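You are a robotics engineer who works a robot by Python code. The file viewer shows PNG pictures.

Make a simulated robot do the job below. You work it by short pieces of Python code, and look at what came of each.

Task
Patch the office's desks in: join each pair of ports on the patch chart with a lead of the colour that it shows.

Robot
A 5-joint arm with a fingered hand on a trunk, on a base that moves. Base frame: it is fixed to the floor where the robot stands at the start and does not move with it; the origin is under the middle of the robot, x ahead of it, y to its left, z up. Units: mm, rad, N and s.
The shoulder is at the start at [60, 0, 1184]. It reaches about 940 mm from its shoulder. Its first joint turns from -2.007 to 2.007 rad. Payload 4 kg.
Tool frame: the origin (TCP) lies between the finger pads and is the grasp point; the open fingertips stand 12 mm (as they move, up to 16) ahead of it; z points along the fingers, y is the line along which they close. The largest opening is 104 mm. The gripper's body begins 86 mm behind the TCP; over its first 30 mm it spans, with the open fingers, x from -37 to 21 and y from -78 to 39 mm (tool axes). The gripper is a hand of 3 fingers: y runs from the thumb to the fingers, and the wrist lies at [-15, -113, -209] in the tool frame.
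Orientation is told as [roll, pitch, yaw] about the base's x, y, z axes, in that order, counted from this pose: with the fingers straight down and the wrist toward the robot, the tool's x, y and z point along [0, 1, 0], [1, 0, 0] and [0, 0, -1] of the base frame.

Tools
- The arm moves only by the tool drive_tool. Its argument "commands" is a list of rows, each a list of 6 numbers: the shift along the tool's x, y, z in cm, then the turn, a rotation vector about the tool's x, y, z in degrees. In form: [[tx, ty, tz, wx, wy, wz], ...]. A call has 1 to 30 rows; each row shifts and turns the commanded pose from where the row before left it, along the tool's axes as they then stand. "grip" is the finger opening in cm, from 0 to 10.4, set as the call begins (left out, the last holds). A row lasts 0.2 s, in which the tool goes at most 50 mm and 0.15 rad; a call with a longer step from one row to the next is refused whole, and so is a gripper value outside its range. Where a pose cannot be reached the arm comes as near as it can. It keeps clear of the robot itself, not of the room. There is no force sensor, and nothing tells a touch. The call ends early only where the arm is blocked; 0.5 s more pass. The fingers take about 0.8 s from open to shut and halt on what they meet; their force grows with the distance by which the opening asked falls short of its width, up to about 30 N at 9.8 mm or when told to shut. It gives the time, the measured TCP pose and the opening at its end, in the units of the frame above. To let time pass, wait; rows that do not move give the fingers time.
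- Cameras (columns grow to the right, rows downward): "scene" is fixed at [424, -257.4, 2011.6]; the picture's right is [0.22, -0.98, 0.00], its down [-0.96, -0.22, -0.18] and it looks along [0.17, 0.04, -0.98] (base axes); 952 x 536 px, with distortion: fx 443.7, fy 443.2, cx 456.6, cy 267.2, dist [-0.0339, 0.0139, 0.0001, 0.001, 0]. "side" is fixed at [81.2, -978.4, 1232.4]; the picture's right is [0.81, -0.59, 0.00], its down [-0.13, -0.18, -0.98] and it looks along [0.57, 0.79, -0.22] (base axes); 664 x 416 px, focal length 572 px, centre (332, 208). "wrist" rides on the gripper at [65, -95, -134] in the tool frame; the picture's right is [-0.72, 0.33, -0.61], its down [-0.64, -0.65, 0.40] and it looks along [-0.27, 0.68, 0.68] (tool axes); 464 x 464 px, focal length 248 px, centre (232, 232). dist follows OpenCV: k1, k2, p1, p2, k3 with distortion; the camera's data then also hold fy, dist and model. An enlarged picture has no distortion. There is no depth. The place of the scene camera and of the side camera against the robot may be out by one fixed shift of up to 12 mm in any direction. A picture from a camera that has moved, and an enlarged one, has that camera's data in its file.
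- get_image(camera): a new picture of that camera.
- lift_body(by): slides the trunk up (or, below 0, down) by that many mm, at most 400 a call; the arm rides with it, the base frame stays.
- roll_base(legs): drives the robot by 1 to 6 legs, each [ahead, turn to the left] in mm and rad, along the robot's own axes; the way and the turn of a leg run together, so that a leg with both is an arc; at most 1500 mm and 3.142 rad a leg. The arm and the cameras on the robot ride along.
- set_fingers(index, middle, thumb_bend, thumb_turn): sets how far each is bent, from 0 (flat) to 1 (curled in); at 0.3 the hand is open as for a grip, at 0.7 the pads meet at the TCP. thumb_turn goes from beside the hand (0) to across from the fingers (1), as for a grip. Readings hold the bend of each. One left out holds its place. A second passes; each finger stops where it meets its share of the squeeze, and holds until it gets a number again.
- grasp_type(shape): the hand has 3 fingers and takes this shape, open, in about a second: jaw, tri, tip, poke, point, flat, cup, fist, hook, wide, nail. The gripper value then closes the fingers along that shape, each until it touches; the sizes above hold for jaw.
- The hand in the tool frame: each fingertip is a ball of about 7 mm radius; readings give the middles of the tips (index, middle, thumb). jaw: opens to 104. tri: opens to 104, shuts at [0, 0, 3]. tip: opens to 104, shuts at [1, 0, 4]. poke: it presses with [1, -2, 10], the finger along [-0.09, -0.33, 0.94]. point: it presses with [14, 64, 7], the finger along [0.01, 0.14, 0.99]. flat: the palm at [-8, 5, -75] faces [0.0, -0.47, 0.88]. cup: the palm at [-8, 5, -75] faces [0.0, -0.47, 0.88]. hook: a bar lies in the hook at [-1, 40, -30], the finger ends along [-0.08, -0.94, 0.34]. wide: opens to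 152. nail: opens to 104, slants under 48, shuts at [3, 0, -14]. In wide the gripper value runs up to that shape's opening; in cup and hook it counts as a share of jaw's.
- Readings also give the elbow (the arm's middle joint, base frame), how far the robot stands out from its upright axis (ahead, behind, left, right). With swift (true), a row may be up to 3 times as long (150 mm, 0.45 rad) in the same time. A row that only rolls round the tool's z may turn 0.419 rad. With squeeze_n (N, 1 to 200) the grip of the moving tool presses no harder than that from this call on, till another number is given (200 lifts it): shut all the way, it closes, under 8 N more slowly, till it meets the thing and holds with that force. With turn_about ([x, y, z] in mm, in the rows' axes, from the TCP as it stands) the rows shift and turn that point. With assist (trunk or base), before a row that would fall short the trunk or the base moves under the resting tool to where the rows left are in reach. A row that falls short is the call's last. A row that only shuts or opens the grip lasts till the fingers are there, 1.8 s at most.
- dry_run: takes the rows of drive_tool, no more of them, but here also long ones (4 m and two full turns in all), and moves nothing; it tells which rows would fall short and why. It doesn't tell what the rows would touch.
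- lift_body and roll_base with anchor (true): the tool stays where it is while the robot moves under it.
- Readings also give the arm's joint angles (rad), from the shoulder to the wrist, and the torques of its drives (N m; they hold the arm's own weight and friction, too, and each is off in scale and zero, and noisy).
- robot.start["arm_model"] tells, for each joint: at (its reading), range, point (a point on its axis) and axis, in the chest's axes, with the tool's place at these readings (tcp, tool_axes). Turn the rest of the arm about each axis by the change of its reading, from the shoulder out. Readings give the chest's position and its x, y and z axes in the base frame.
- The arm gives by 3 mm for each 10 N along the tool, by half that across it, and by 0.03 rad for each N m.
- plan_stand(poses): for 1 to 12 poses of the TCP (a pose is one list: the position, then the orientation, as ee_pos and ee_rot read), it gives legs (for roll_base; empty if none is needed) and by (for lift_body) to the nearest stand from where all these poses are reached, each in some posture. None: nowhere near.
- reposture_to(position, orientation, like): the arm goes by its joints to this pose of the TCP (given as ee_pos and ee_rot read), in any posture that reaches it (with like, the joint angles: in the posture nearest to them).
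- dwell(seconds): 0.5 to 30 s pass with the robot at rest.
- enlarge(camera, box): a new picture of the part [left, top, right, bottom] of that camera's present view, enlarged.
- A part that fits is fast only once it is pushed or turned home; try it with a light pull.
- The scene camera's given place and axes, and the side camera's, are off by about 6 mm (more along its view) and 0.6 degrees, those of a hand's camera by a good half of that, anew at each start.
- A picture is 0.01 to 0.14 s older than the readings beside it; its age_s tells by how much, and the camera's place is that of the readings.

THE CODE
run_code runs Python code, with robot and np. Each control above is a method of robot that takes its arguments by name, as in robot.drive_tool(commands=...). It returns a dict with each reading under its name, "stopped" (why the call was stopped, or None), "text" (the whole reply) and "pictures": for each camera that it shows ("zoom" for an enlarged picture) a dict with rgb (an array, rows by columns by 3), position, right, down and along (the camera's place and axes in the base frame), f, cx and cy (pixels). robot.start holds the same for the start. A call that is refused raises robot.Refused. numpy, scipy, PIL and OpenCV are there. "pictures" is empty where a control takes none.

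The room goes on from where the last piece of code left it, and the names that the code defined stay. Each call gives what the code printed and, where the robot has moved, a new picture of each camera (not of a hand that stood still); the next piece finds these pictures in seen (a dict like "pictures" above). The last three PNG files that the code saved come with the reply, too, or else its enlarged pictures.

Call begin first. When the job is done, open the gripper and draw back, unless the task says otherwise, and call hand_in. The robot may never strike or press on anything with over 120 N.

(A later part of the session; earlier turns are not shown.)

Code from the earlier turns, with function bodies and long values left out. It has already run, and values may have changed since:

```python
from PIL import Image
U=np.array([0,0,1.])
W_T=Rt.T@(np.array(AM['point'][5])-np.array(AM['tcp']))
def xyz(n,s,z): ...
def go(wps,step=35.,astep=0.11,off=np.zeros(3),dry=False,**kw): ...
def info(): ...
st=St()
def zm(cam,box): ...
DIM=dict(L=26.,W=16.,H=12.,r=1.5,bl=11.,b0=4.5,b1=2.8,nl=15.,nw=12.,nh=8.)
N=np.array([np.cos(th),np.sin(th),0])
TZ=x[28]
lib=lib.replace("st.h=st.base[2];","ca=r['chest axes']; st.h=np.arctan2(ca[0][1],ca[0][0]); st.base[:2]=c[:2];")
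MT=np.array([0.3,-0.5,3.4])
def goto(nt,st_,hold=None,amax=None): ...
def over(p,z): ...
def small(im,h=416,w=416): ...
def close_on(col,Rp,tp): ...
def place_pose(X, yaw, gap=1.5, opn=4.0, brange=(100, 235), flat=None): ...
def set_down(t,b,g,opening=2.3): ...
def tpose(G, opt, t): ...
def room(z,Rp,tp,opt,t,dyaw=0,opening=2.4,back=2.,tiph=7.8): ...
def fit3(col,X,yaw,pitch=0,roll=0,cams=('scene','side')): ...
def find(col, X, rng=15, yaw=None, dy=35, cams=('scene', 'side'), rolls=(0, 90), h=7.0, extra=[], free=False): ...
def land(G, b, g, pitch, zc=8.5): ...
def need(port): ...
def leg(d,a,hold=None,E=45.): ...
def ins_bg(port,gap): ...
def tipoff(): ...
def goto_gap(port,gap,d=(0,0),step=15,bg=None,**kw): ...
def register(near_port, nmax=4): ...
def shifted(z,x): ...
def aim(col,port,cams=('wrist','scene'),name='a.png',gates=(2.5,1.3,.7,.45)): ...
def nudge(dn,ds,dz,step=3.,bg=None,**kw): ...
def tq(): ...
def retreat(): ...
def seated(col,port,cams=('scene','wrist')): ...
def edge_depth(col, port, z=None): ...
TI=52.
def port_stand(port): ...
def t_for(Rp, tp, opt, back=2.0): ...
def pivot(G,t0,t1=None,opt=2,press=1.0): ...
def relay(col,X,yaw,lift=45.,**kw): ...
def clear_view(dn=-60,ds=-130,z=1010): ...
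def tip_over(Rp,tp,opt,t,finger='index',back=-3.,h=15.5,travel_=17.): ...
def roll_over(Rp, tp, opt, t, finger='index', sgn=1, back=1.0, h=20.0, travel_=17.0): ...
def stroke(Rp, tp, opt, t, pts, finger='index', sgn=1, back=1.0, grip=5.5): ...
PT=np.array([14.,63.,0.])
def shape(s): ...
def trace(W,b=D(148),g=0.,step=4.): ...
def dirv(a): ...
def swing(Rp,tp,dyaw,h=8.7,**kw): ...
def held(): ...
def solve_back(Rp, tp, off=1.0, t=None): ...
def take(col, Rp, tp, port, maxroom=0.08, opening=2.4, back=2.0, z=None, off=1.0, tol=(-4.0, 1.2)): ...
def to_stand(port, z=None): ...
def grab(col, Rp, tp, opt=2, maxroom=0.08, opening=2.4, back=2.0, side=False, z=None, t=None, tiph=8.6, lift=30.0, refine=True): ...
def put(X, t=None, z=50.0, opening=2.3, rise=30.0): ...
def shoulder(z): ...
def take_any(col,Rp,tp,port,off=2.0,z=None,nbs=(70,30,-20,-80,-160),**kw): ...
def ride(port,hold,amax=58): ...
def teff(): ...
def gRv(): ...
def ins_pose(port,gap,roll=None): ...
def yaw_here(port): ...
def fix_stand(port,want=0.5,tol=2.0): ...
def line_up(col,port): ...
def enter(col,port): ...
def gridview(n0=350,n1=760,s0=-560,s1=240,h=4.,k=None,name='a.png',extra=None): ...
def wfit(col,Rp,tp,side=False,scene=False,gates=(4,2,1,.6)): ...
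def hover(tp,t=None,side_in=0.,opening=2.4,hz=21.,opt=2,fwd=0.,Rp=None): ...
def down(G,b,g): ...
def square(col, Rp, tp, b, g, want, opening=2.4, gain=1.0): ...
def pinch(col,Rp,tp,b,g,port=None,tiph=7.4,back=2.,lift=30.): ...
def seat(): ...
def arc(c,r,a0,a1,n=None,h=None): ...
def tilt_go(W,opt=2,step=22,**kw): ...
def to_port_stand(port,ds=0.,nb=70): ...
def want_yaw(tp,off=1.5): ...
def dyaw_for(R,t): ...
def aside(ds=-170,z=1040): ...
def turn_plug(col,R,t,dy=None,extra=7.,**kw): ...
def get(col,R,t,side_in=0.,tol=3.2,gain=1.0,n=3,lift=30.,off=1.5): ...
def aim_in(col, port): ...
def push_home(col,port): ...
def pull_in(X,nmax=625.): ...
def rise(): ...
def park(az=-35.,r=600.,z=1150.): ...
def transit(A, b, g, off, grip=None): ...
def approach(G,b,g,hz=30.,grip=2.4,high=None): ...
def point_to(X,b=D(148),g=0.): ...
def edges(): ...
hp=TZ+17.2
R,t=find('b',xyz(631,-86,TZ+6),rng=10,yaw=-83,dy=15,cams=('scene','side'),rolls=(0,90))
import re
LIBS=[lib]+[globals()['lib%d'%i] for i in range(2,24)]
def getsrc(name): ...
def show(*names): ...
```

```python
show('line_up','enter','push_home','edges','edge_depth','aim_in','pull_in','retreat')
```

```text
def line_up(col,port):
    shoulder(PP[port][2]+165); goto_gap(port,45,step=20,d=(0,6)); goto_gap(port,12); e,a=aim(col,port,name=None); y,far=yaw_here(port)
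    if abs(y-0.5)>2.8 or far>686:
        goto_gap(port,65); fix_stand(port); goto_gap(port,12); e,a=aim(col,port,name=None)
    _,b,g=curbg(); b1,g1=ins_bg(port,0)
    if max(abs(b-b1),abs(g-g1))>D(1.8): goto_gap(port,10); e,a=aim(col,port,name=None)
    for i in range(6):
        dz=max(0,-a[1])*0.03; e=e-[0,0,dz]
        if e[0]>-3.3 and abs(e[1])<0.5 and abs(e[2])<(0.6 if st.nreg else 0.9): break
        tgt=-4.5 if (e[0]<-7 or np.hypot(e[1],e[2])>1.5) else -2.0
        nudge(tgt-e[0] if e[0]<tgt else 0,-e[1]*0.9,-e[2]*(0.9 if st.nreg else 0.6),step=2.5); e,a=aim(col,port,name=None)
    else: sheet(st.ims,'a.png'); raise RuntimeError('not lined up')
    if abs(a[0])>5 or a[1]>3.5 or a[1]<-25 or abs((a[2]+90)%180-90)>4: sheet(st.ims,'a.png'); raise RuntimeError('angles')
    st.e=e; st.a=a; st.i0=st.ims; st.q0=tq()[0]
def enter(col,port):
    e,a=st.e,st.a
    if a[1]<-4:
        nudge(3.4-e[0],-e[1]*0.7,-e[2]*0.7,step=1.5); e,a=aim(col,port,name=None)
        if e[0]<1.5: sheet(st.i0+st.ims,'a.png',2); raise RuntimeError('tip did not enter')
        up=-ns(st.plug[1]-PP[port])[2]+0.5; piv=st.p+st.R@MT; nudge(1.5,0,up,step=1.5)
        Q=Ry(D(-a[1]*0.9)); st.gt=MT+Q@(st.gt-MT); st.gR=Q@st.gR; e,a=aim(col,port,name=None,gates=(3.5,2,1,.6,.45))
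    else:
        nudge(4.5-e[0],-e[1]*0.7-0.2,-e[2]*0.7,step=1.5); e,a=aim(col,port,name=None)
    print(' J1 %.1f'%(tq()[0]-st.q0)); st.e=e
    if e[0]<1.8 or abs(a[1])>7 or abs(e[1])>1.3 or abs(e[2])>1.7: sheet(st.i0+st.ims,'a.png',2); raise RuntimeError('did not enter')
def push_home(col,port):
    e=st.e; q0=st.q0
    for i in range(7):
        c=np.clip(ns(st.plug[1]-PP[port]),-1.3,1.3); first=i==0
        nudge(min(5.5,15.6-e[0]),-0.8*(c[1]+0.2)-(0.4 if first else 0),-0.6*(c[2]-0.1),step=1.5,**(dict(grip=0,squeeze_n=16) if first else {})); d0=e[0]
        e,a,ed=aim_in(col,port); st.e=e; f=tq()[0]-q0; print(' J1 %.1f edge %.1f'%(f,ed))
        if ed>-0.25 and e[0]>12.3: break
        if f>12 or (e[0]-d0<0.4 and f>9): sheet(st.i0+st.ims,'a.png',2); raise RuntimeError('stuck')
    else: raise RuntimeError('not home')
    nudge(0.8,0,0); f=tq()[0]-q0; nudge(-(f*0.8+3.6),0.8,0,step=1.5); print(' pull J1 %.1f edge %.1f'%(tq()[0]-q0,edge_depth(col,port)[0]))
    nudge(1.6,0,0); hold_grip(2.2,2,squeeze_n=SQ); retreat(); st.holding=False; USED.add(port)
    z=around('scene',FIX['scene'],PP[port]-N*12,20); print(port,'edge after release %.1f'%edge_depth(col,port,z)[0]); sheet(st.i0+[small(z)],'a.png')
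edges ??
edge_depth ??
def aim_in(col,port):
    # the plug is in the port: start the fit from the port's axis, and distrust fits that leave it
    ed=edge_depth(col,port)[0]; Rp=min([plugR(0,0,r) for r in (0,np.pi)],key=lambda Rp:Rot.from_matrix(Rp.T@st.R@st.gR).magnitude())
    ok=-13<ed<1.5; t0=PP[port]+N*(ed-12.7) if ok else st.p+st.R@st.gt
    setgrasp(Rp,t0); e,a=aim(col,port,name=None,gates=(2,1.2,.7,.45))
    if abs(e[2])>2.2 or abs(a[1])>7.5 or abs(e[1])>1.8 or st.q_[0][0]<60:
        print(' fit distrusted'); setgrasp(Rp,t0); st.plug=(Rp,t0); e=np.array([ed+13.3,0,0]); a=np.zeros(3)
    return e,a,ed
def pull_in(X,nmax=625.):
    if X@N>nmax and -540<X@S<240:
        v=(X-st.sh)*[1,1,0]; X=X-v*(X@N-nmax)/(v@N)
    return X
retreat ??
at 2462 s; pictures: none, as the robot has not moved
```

```python
show('go','path','ik','manif','curbg','decomp','goto','leg','bpos','shoulder','lift_to','gridview','find','put','info')
```

```text
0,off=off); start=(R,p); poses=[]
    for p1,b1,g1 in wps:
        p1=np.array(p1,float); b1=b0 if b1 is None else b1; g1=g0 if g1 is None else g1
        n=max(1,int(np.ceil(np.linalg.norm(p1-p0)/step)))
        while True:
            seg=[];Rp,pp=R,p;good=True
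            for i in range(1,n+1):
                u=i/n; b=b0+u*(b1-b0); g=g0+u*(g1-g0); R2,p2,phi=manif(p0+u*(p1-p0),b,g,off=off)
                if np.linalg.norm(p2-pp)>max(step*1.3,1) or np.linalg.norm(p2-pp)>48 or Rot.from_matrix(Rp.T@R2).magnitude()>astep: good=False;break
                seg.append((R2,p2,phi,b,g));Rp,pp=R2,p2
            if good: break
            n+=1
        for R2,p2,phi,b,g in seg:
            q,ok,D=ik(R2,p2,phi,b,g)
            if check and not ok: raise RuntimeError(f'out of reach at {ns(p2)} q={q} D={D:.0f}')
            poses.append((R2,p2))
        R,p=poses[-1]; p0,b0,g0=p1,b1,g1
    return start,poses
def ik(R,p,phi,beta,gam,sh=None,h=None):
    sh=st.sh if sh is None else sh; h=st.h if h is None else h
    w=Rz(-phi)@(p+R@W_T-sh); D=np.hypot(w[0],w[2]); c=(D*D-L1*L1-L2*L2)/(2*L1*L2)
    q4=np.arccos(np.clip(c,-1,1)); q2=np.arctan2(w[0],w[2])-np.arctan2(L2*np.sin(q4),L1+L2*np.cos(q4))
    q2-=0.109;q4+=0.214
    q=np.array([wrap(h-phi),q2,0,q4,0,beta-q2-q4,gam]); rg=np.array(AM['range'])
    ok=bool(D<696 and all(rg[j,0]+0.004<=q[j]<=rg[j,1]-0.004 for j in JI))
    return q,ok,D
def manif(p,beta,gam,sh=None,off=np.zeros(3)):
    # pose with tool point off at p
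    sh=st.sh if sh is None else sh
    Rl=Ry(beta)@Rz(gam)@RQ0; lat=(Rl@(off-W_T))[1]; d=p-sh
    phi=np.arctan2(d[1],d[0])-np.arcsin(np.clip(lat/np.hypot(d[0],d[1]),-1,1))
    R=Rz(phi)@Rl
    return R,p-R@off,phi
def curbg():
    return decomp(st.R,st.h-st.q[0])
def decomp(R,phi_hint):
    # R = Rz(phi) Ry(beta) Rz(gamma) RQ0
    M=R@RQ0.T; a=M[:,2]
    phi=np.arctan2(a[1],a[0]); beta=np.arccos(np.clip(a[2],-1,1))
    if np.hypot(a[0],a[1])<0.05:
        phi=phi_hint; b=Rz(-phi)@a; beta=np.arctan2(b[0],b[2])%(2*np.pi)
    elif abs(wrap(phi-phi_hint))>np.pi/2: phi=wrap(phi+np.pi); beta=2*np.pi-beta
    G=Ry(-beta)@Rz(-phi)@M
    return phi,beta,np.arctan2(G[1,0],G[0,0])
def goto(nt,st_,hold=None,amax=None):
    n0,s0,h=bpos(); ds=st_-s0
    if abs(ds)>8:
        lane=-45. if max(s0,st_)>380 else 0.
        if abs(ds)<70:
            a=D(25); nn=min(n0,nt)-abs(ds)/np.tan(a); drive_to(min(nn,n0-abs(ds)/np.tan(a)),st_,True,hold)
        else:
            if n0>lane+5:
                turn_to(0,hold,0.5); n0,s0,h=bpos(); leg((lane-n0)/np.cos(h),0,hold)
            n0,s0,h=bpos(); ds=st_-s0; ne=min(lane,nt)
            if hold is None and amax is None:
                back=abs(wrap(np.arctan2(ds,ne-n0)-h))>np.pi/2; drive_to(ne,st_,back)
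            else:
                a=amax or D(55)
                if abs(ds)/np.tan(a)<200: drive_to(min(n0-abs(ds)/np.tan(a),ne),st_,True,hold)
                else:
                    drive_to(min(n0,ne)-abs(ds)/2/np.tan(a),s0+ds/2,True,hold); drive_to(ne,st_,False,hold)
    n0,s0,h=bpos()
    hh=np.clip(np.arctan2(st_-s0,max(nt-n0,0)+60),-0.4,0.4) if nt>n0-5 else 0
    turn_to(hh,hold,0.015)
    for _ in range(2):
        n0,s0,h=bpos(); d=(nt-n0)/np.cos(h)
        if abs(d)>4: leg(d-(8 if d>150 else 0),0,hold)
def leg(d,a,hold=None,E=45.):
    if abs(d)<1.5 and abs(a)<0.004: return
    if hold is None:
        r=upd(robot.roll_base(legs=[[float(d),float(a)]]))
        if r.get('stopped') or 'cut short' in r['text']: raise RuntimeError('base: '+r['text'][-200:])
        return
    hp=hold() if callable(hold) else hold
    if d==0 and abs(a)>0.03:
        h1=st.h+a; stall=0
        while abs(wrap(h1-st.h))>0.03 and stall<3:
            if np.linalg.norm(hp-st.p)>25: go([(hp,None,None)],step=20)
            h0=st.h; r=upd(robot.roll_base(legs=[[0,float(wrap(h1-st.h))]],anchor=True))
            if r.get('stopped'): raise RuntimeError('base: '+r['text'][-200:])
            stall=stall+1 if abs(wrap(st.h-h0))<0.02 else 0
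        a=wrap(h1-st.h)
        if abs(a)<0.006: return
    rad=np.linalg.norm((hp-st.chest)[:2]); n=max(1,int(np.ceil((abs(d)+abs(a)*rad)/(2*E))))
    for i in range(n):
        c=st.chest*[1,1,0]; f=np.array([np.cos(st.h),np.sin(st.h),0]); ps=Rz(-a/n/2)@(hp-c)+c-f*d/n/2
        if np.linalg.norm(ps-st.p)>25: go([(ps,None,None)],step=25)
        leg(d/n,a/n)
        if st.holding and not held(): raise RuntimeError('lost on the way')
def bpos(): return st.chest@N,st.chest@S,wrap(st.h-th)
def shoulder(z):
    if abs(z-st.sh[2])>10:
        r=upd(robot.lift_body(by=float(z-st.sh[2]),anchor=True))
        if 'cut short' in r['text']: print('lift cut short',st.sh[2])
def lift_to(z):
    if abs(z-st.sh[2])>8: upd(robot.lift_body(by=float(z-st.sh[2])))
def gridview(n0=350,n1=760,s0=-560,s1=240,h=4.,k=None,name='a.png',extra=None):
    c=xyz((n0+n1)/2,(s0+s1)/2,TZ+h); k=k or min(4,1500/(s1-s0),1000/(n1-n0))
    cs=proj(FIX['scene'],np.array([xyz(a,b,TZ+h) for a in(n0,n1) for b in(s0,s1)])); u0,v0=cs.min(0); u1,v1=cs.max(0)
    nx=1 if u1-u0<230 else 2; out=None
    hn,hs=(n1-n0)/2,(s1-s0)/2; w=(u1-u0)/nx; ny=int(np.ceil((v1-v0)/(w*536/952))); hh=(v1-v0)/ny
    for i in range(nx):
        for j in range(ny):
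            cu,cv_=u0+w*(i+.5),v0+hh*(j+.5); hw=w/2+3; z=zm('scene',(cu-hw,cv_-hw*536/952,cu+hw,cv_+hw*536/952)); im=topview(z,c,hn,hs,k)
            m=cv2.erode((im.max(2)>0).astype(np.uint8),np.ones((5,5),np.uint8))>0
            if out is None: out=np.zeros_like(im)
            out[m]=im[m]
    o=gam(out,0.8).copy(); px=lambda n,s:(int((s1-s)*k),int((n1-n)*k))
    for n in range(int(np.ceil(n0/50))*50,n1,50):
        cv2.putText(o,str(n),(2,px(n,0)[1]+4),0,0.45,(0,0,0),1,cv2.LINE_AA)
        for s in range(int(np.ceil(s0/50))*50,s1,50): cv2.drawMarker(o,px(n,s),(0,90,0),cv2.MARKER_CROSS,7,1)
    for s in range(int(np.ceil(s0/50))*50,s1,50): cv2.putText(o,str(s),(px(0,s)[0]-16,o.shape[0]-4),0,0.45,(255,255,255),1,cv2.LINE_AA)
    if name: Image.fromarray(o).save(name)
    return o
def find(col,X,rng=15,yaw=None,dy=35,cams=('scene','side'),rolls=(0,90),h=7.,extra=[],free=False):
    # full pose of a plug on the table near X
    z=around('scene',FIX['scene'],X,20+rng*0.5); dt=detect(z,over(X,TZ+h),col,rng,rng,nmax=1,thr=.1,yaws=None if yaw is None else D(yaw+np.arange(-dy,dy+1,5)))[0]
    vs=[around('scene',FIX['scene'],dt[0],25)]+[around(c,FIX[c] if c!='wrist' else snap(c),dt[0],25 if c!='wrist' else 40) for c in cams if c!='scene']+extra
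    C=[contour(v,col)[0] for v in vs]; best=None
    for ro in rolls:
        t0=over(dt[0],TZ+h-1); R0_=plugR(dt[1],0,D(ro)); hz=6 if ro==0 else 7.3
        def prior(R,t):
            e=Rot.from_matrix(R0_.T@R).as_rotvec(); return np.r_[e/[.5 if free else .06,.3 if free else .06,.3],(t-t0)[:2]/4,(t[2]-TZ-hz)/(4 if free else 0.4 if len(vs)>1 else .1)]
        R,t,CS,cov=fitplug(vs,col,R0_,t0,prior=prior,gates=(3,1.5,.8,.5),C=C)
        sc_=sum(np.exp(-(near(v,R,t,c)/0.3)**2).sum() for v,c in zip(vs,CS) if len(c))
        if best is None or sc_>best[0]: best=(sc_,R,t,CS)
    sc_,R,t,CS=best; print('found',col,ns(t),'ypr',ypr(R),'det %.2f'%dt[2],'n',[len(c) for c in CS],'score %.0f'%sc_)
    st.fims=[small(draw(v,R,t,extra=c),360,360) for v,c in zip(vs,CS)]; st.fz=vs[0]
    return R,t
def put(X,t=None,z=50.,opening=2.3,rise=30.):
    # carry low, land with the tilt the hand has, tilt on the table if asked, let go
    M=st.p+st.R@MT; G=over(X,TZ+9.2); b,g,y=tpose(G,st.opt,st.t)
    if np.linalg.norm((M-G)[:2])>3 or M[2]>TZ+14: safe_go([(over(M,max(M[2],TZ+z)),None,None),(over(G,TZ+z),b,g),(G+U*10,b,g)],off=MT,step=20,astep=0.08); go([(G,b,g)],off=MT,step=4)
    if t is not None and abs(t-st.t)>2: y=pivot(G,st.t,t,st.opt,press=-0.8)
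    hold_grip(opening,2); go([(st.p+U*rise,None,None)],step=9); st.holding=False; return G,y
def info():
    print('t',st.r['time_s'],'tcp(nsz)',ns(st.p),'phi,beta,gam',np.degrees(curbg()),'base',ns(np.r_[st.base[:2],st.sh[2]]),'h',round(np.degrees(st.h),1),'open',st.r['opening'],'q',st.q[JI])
at 2462 s; pictures: none, as the robot has not moved
```

```python
show('safe_go','approach','tpose','grasp_pose','t_for','pivot','fix_stand','port_stand','roll_over','stroke','measure','aim','goto_gap','ins_bg','ins_pose'); info(); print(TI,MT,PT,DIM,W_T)
```

```text
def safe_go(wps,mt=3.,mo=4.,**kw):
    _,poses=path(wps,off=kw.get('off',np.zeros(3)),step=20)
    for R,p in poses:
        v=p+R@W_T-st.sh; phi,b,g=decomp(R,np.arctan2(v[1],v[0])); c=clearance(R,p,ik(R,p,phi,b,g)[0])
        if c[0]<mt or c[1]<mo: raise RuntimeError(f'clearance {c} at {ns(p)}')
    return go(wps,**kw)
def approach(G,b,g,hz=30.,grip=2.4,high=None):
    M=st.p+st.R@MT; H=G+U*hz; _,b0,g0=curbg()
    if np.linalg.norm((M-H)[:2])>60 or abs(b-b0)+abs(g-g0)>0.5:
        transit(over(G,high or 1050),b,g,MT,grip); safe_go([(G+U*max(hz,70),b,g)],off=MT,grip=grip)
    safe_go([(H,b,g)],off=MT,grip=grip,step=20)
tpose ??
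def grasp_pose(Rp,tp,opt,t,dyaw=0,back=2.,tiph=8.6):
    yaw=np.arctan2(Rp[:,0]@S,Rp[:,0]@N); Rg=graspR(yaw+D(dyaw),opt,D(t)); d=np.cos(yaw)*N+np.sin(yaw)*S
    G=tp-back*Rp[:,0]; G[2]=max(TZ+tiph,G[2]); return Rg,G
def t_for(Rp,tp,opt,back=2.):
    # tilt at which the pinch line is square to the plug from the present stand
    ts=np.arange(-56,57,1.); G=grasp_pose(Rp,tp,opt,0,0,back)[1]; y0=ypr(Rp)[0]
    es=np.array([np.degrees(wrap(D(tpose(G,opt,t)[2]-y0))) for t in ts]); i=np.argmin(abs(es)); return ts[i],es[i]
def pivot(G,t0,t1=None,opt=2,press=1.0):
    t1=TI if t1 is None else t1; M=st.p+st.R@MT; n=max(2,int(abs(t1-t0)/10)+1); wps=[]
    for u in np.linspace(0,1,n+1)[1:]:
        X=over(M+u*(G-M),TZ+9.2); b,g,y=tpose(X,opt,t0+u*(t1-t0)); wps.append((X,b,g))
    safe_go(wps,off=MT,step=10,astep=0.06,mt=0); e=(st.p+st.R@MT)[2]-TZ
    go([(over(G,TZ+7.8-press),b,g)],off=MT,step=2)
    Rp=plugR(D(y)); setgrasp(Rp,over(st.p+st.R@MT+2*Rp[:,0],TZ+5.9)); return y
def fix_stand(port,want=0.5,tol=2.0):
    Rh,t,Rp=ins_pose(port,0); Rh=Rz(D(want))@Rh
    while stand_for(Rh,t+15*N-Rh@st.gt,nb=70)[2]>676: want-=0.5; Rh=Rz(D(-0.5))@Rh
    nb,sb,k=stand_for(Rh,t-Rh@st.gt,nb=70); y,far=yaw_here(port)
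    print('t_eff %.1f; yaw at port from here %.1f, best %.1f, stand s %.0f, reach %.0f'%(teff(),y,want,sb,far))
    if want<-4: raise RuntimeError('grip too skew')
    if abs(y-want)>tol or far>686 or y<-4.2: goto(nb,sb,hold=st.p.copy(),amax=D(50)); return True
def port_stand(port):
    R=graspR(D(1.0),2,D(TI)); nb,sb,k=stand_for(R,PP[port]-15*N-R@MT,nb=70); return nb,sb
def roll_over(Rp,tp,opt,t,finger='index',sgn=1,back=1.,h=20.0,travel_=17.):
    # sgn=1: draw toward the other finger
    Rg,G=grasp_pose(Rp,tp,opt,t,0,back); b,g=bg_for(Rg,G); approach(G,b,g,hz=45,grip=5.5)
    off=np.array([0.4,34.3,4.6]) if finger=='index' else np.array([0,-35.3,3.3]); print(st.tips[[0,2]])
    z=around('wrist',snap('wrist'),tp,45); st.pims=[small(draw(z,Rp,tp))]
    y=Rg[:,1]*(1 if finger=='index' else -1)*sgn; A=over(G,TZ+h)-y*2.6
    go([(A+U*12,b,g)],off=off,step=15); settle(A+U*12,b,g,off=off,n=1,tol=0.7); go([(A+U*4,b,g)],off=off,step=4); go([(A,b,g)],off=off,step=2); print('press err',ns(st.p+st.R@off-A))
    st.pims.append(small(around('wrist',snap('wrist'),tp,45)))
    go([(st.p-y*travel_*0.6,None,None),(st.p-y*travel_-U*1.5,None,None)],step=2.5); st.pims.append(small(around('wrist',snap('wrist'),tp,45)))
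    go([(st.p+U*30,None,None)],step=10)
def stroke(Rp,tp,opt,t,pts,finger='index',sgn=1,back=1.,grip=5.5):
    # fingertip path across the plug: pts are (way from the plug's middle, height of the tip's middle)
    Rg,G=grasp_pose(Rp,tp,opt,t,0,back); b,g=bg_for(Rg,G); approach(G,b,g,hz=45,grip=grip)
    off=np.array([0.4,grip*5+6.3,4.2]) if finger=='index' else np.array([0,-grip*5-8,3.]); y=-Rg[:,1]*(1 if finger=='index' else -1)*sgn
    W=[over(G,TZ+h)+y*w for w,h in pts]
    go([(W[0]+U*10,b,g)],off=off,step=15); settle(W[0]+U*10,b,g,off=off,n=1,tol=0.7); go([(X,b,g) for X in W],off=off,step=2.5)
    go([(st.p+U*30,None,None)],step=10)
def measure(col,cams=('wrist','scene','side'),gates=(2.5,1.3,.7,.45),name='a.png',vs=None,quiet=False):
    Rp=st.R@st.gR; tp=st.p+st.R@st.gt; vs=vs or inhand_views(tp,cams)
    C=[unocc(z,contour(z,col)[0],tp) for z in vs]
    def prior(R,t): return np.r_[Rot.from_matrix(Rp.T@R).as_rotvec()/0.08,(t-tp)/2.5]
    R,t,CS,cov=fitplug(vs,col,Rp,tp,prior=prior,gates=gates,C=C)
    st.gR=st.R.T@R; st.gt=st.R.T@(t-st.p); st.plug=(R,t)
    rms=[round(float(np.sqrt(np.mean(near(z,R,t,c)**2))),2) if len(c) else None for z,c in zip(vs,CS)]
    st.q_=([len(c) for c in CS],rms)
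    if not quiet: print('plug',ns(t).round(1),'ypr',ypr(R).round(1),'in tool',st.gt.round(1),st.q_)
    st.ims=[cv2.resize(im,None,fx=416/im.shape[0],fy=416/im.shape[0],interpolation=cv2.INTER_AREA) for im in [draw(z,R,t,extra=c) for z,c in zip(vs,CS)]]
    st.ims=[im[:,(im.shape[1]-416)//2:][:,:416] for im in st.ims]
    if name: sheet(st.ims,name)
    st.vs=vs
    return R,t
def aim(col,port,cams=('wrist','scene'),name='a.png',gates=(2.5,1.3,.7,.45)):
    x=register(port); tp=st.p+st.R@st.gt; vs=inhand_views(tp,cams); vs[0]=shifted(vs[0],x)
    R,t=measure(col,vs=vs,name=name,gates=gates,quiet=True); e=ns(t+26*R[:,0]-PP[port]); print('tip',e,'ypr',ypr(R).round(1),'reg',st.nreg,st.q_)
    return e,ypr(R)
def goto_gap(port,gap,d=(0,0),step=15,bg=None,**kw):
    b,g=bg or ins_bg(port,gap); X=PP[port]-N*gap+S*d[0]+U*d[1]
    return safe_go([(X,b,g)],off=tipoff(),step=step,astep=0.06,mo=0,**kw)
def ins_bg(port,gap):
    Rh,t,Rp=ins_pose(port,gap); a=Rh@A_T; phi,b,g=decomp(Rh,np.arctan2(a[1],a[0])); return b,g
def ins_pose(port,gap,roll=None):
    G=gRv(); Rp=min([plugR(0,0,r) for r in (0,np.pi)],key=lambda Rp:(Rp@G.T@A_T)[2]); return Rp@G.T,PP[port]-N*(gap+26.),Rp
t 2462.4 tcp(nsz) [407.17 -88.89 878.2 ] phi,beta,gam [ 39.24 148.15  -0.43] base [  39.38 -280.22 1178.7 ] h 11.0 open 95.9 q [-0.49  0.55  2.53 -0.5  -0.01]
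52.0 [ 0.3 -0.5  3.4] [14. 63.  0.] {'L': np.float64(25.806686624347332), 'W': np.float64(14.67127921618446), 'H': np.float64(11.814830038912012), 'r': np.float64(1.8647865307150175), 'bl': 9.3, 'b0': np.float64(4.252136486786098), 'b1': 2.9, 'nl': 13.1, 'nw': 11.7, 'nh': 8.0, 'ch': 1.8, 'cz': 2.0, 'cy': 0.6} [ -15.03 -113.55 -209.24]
at 2462 s; pictures: none, as the robot has not moved
```

```python
go([(st.p+U*40+N*30,None,None),(st.p+U*110+N*130,None,None)],step=20)
park(-35,600,1120); info()
o=gridview(350,780,-620,240,name='a.png')
```

```text
t 2472.6 tcp(nsz) [ 586.88 -622.46 1120.2 ] phi,beta,gam [-23.87 117.91 -44.79] base [  39.34 -280.41 1178.7 ] h 11.0 open 95.9 q [ 0.61  0.29  2.09 -0.32 -0.78]
at 2473 s; pictures: scene, wrist, side, a.png
```

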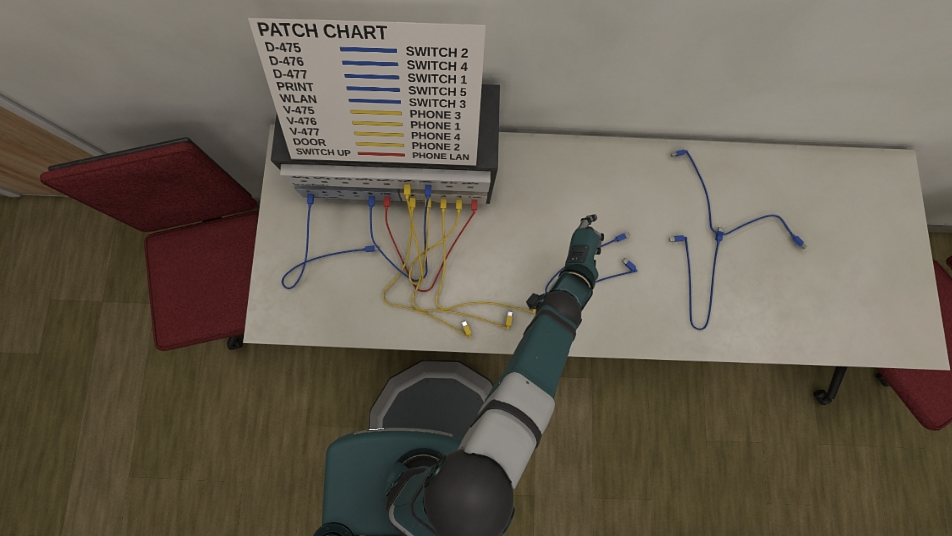

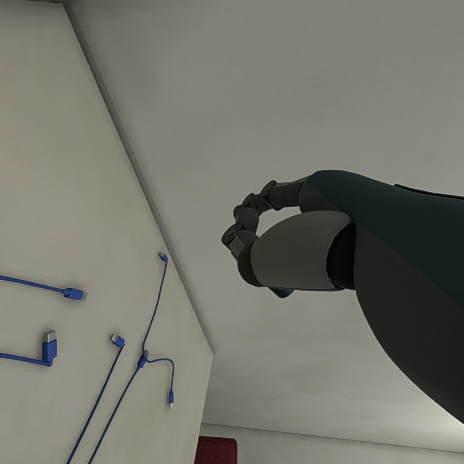

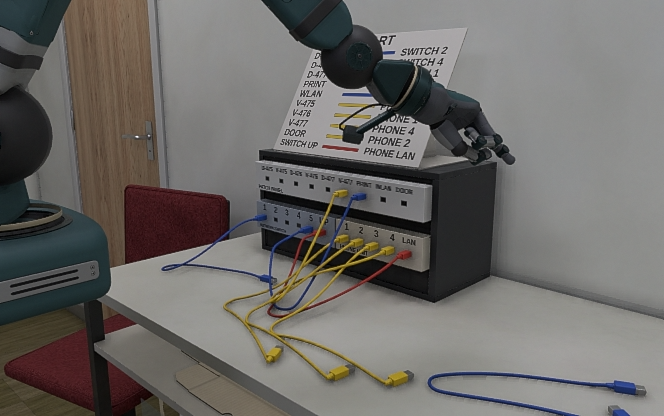

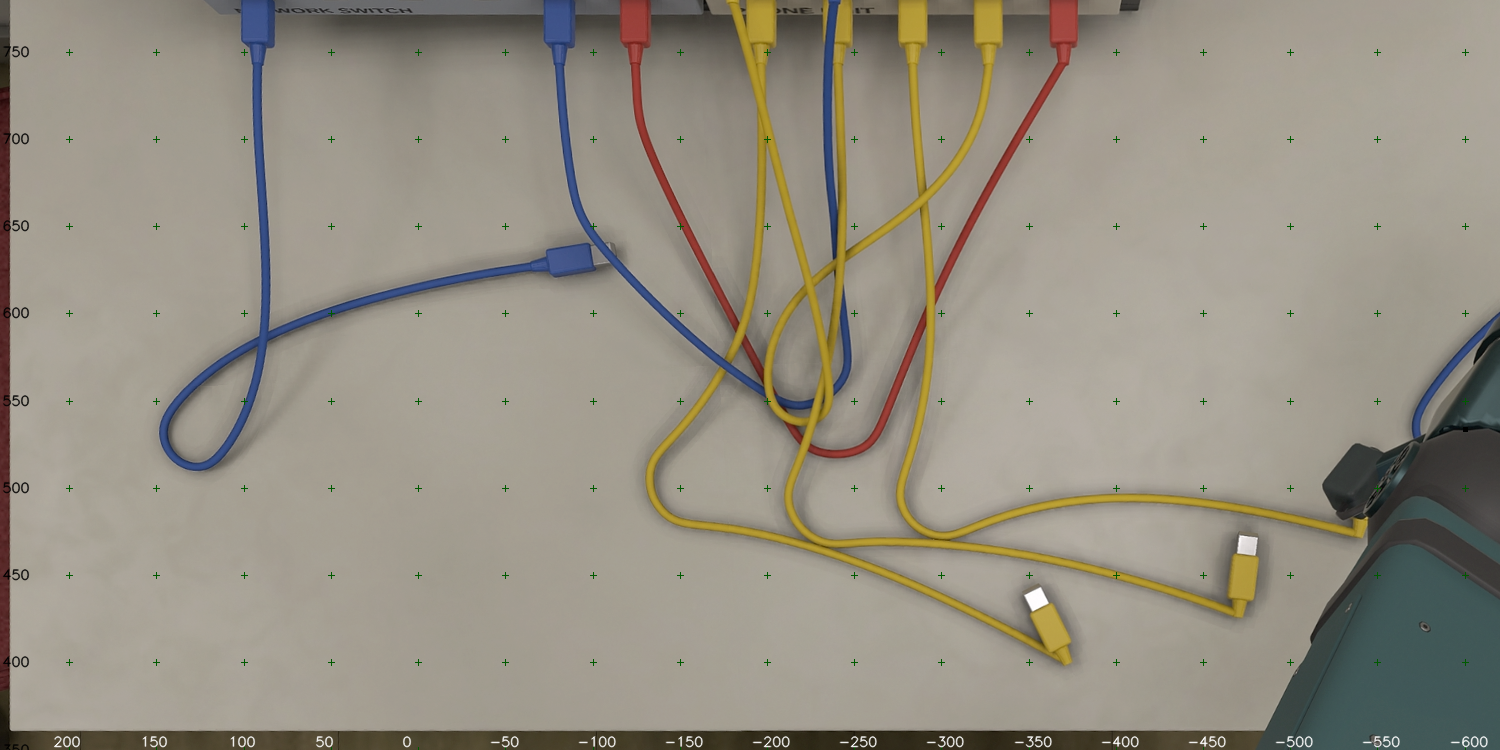

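```python
H0=TZ+8.3
shoulder(1130)
trace([xyz(645,-52,H0),xyz(610,-54,H0),xyz(575,-57,H0),xyz(545,-58,H0)],step=5)
park(-25,600,1120)
o=gridview(400,780,-300,240,name='a.png')
```

```text
down err [-0.86  0.74  0.85]
at 2496 s; pictures: scene, wrist, side, a.png
```

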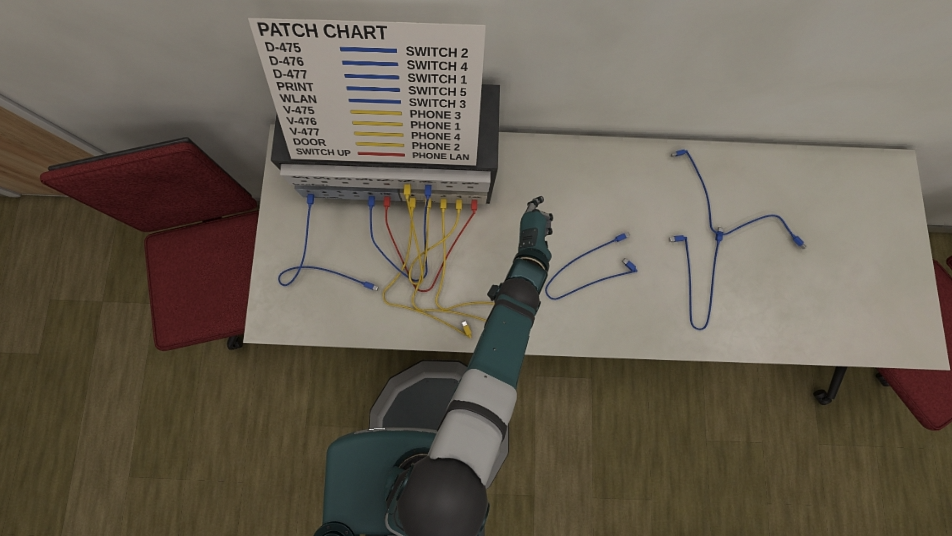

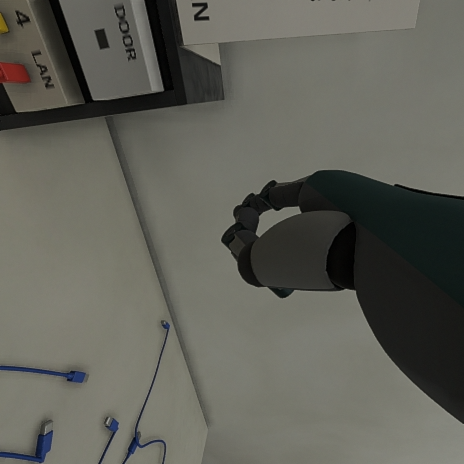

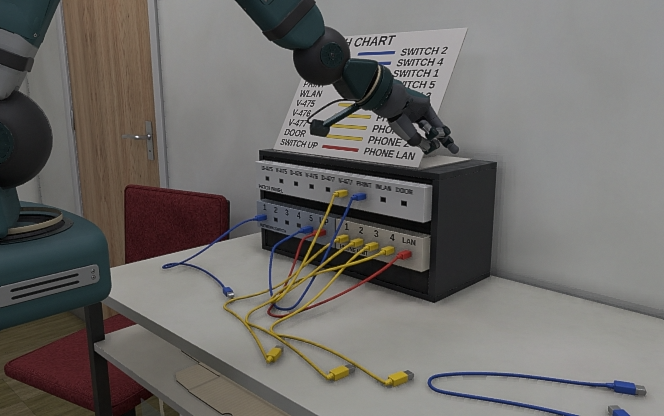

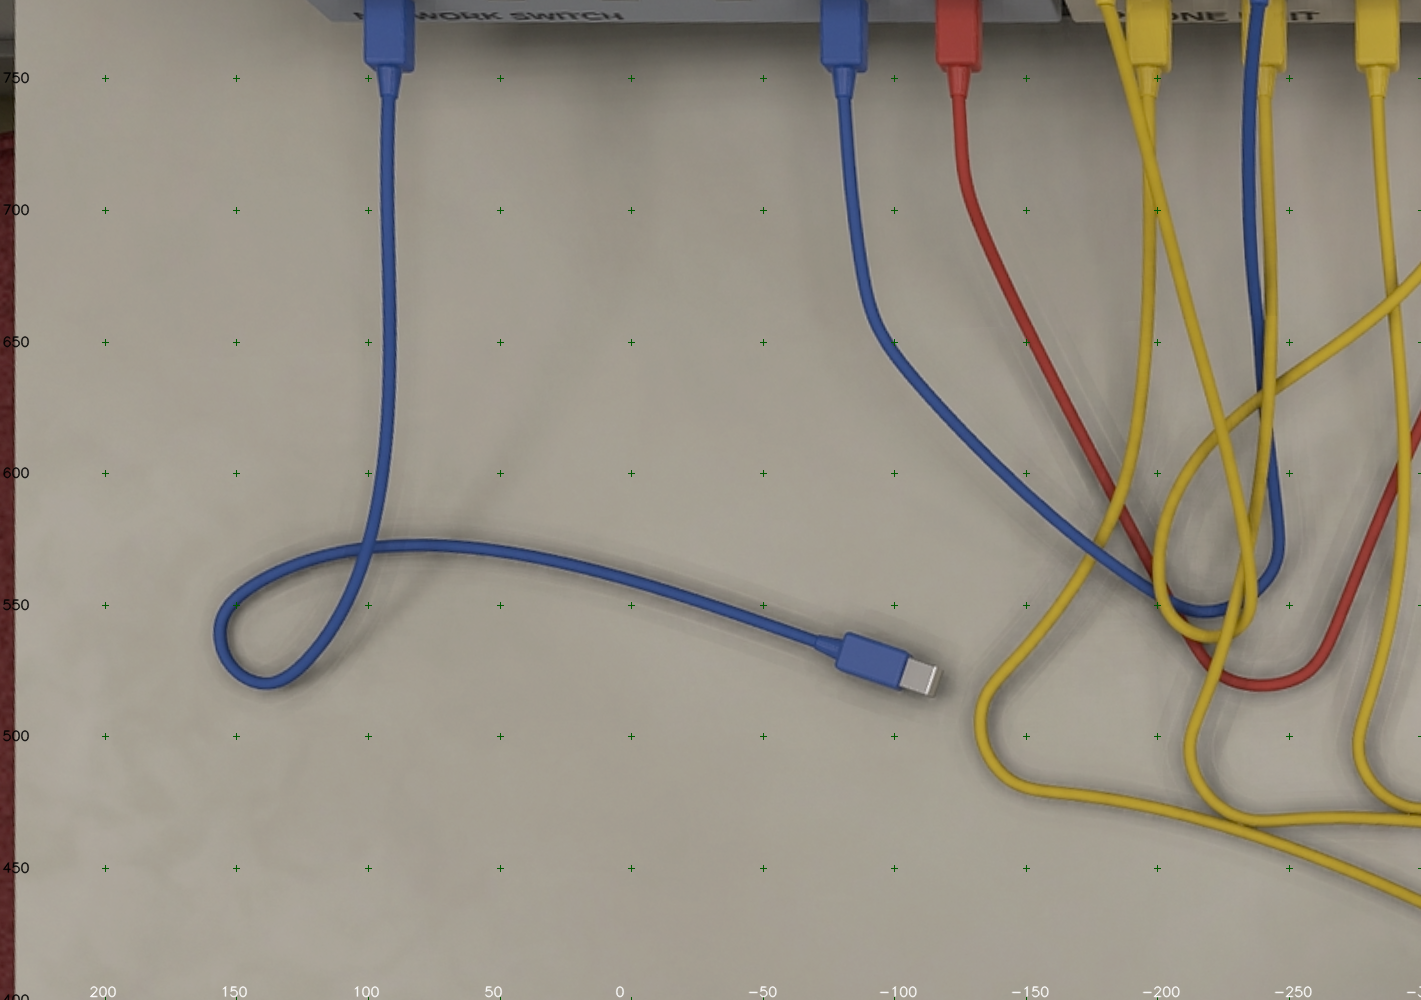

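```python
R,t=find('b',xyz(529,-91,TZ+6),rng=12,yaw=-108,dy=25,cams=('scene',),rolls=(0,90))
X=swing(R,t,118)
park(-25,600,1120)
o=gridview(400,780,-300,240,name='a.png')
```

```text
found b [528.53 -92.63 825.91] ypr [-108.64   -1.77    2.1 ] det 0.93 n [152] score 136
down err [-0.39 -0.55 -0.  ]
at 2521 s; pictures: scene, wrist, side, a.png
```

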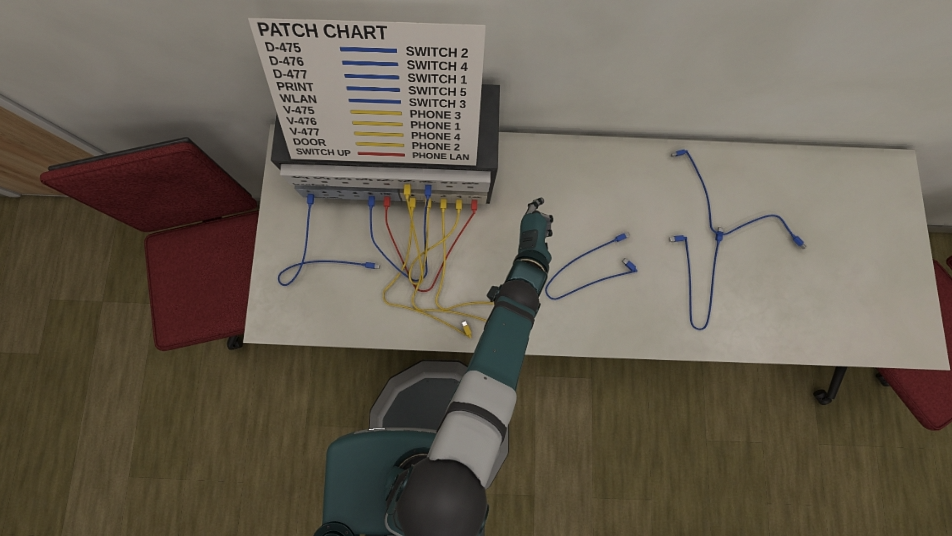

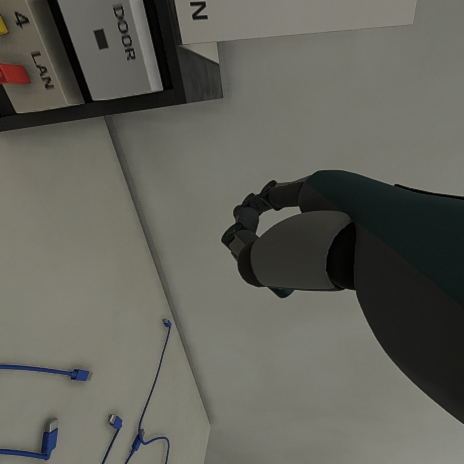

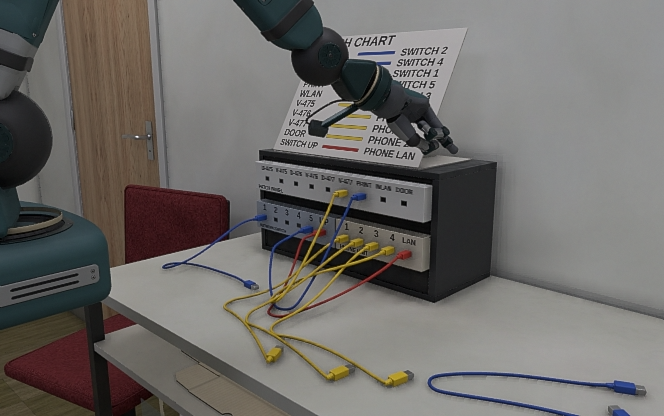

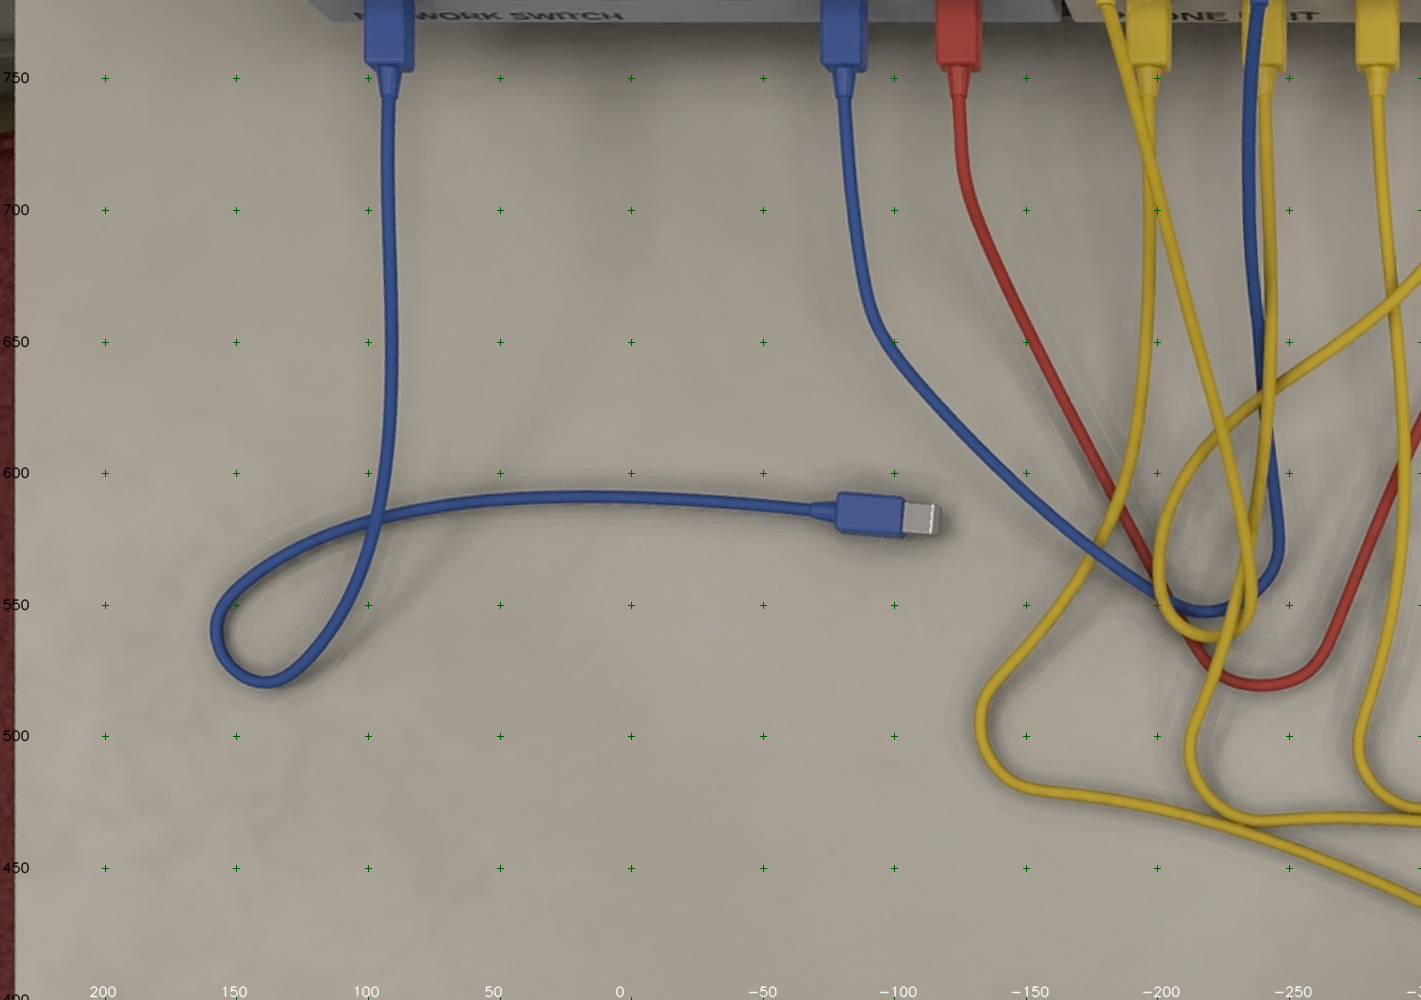

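```python
z=zm('side',(150,170,370,320)); Image.fromarray(z['rgb']).resize((1328,int(1328*z['rgb'].shape[0]/z['rgb'].shape[1]))).save('a.png')
z=zm('side',(225,195,335,265)); Image.fromarray(z['rgb']).resize((1328,int(1328*z['rgb'].shape[0]/z['rgb'].shape[1]))).save('b.png')
```

```text
at 2521 s; pictures: a.png, b.png
```

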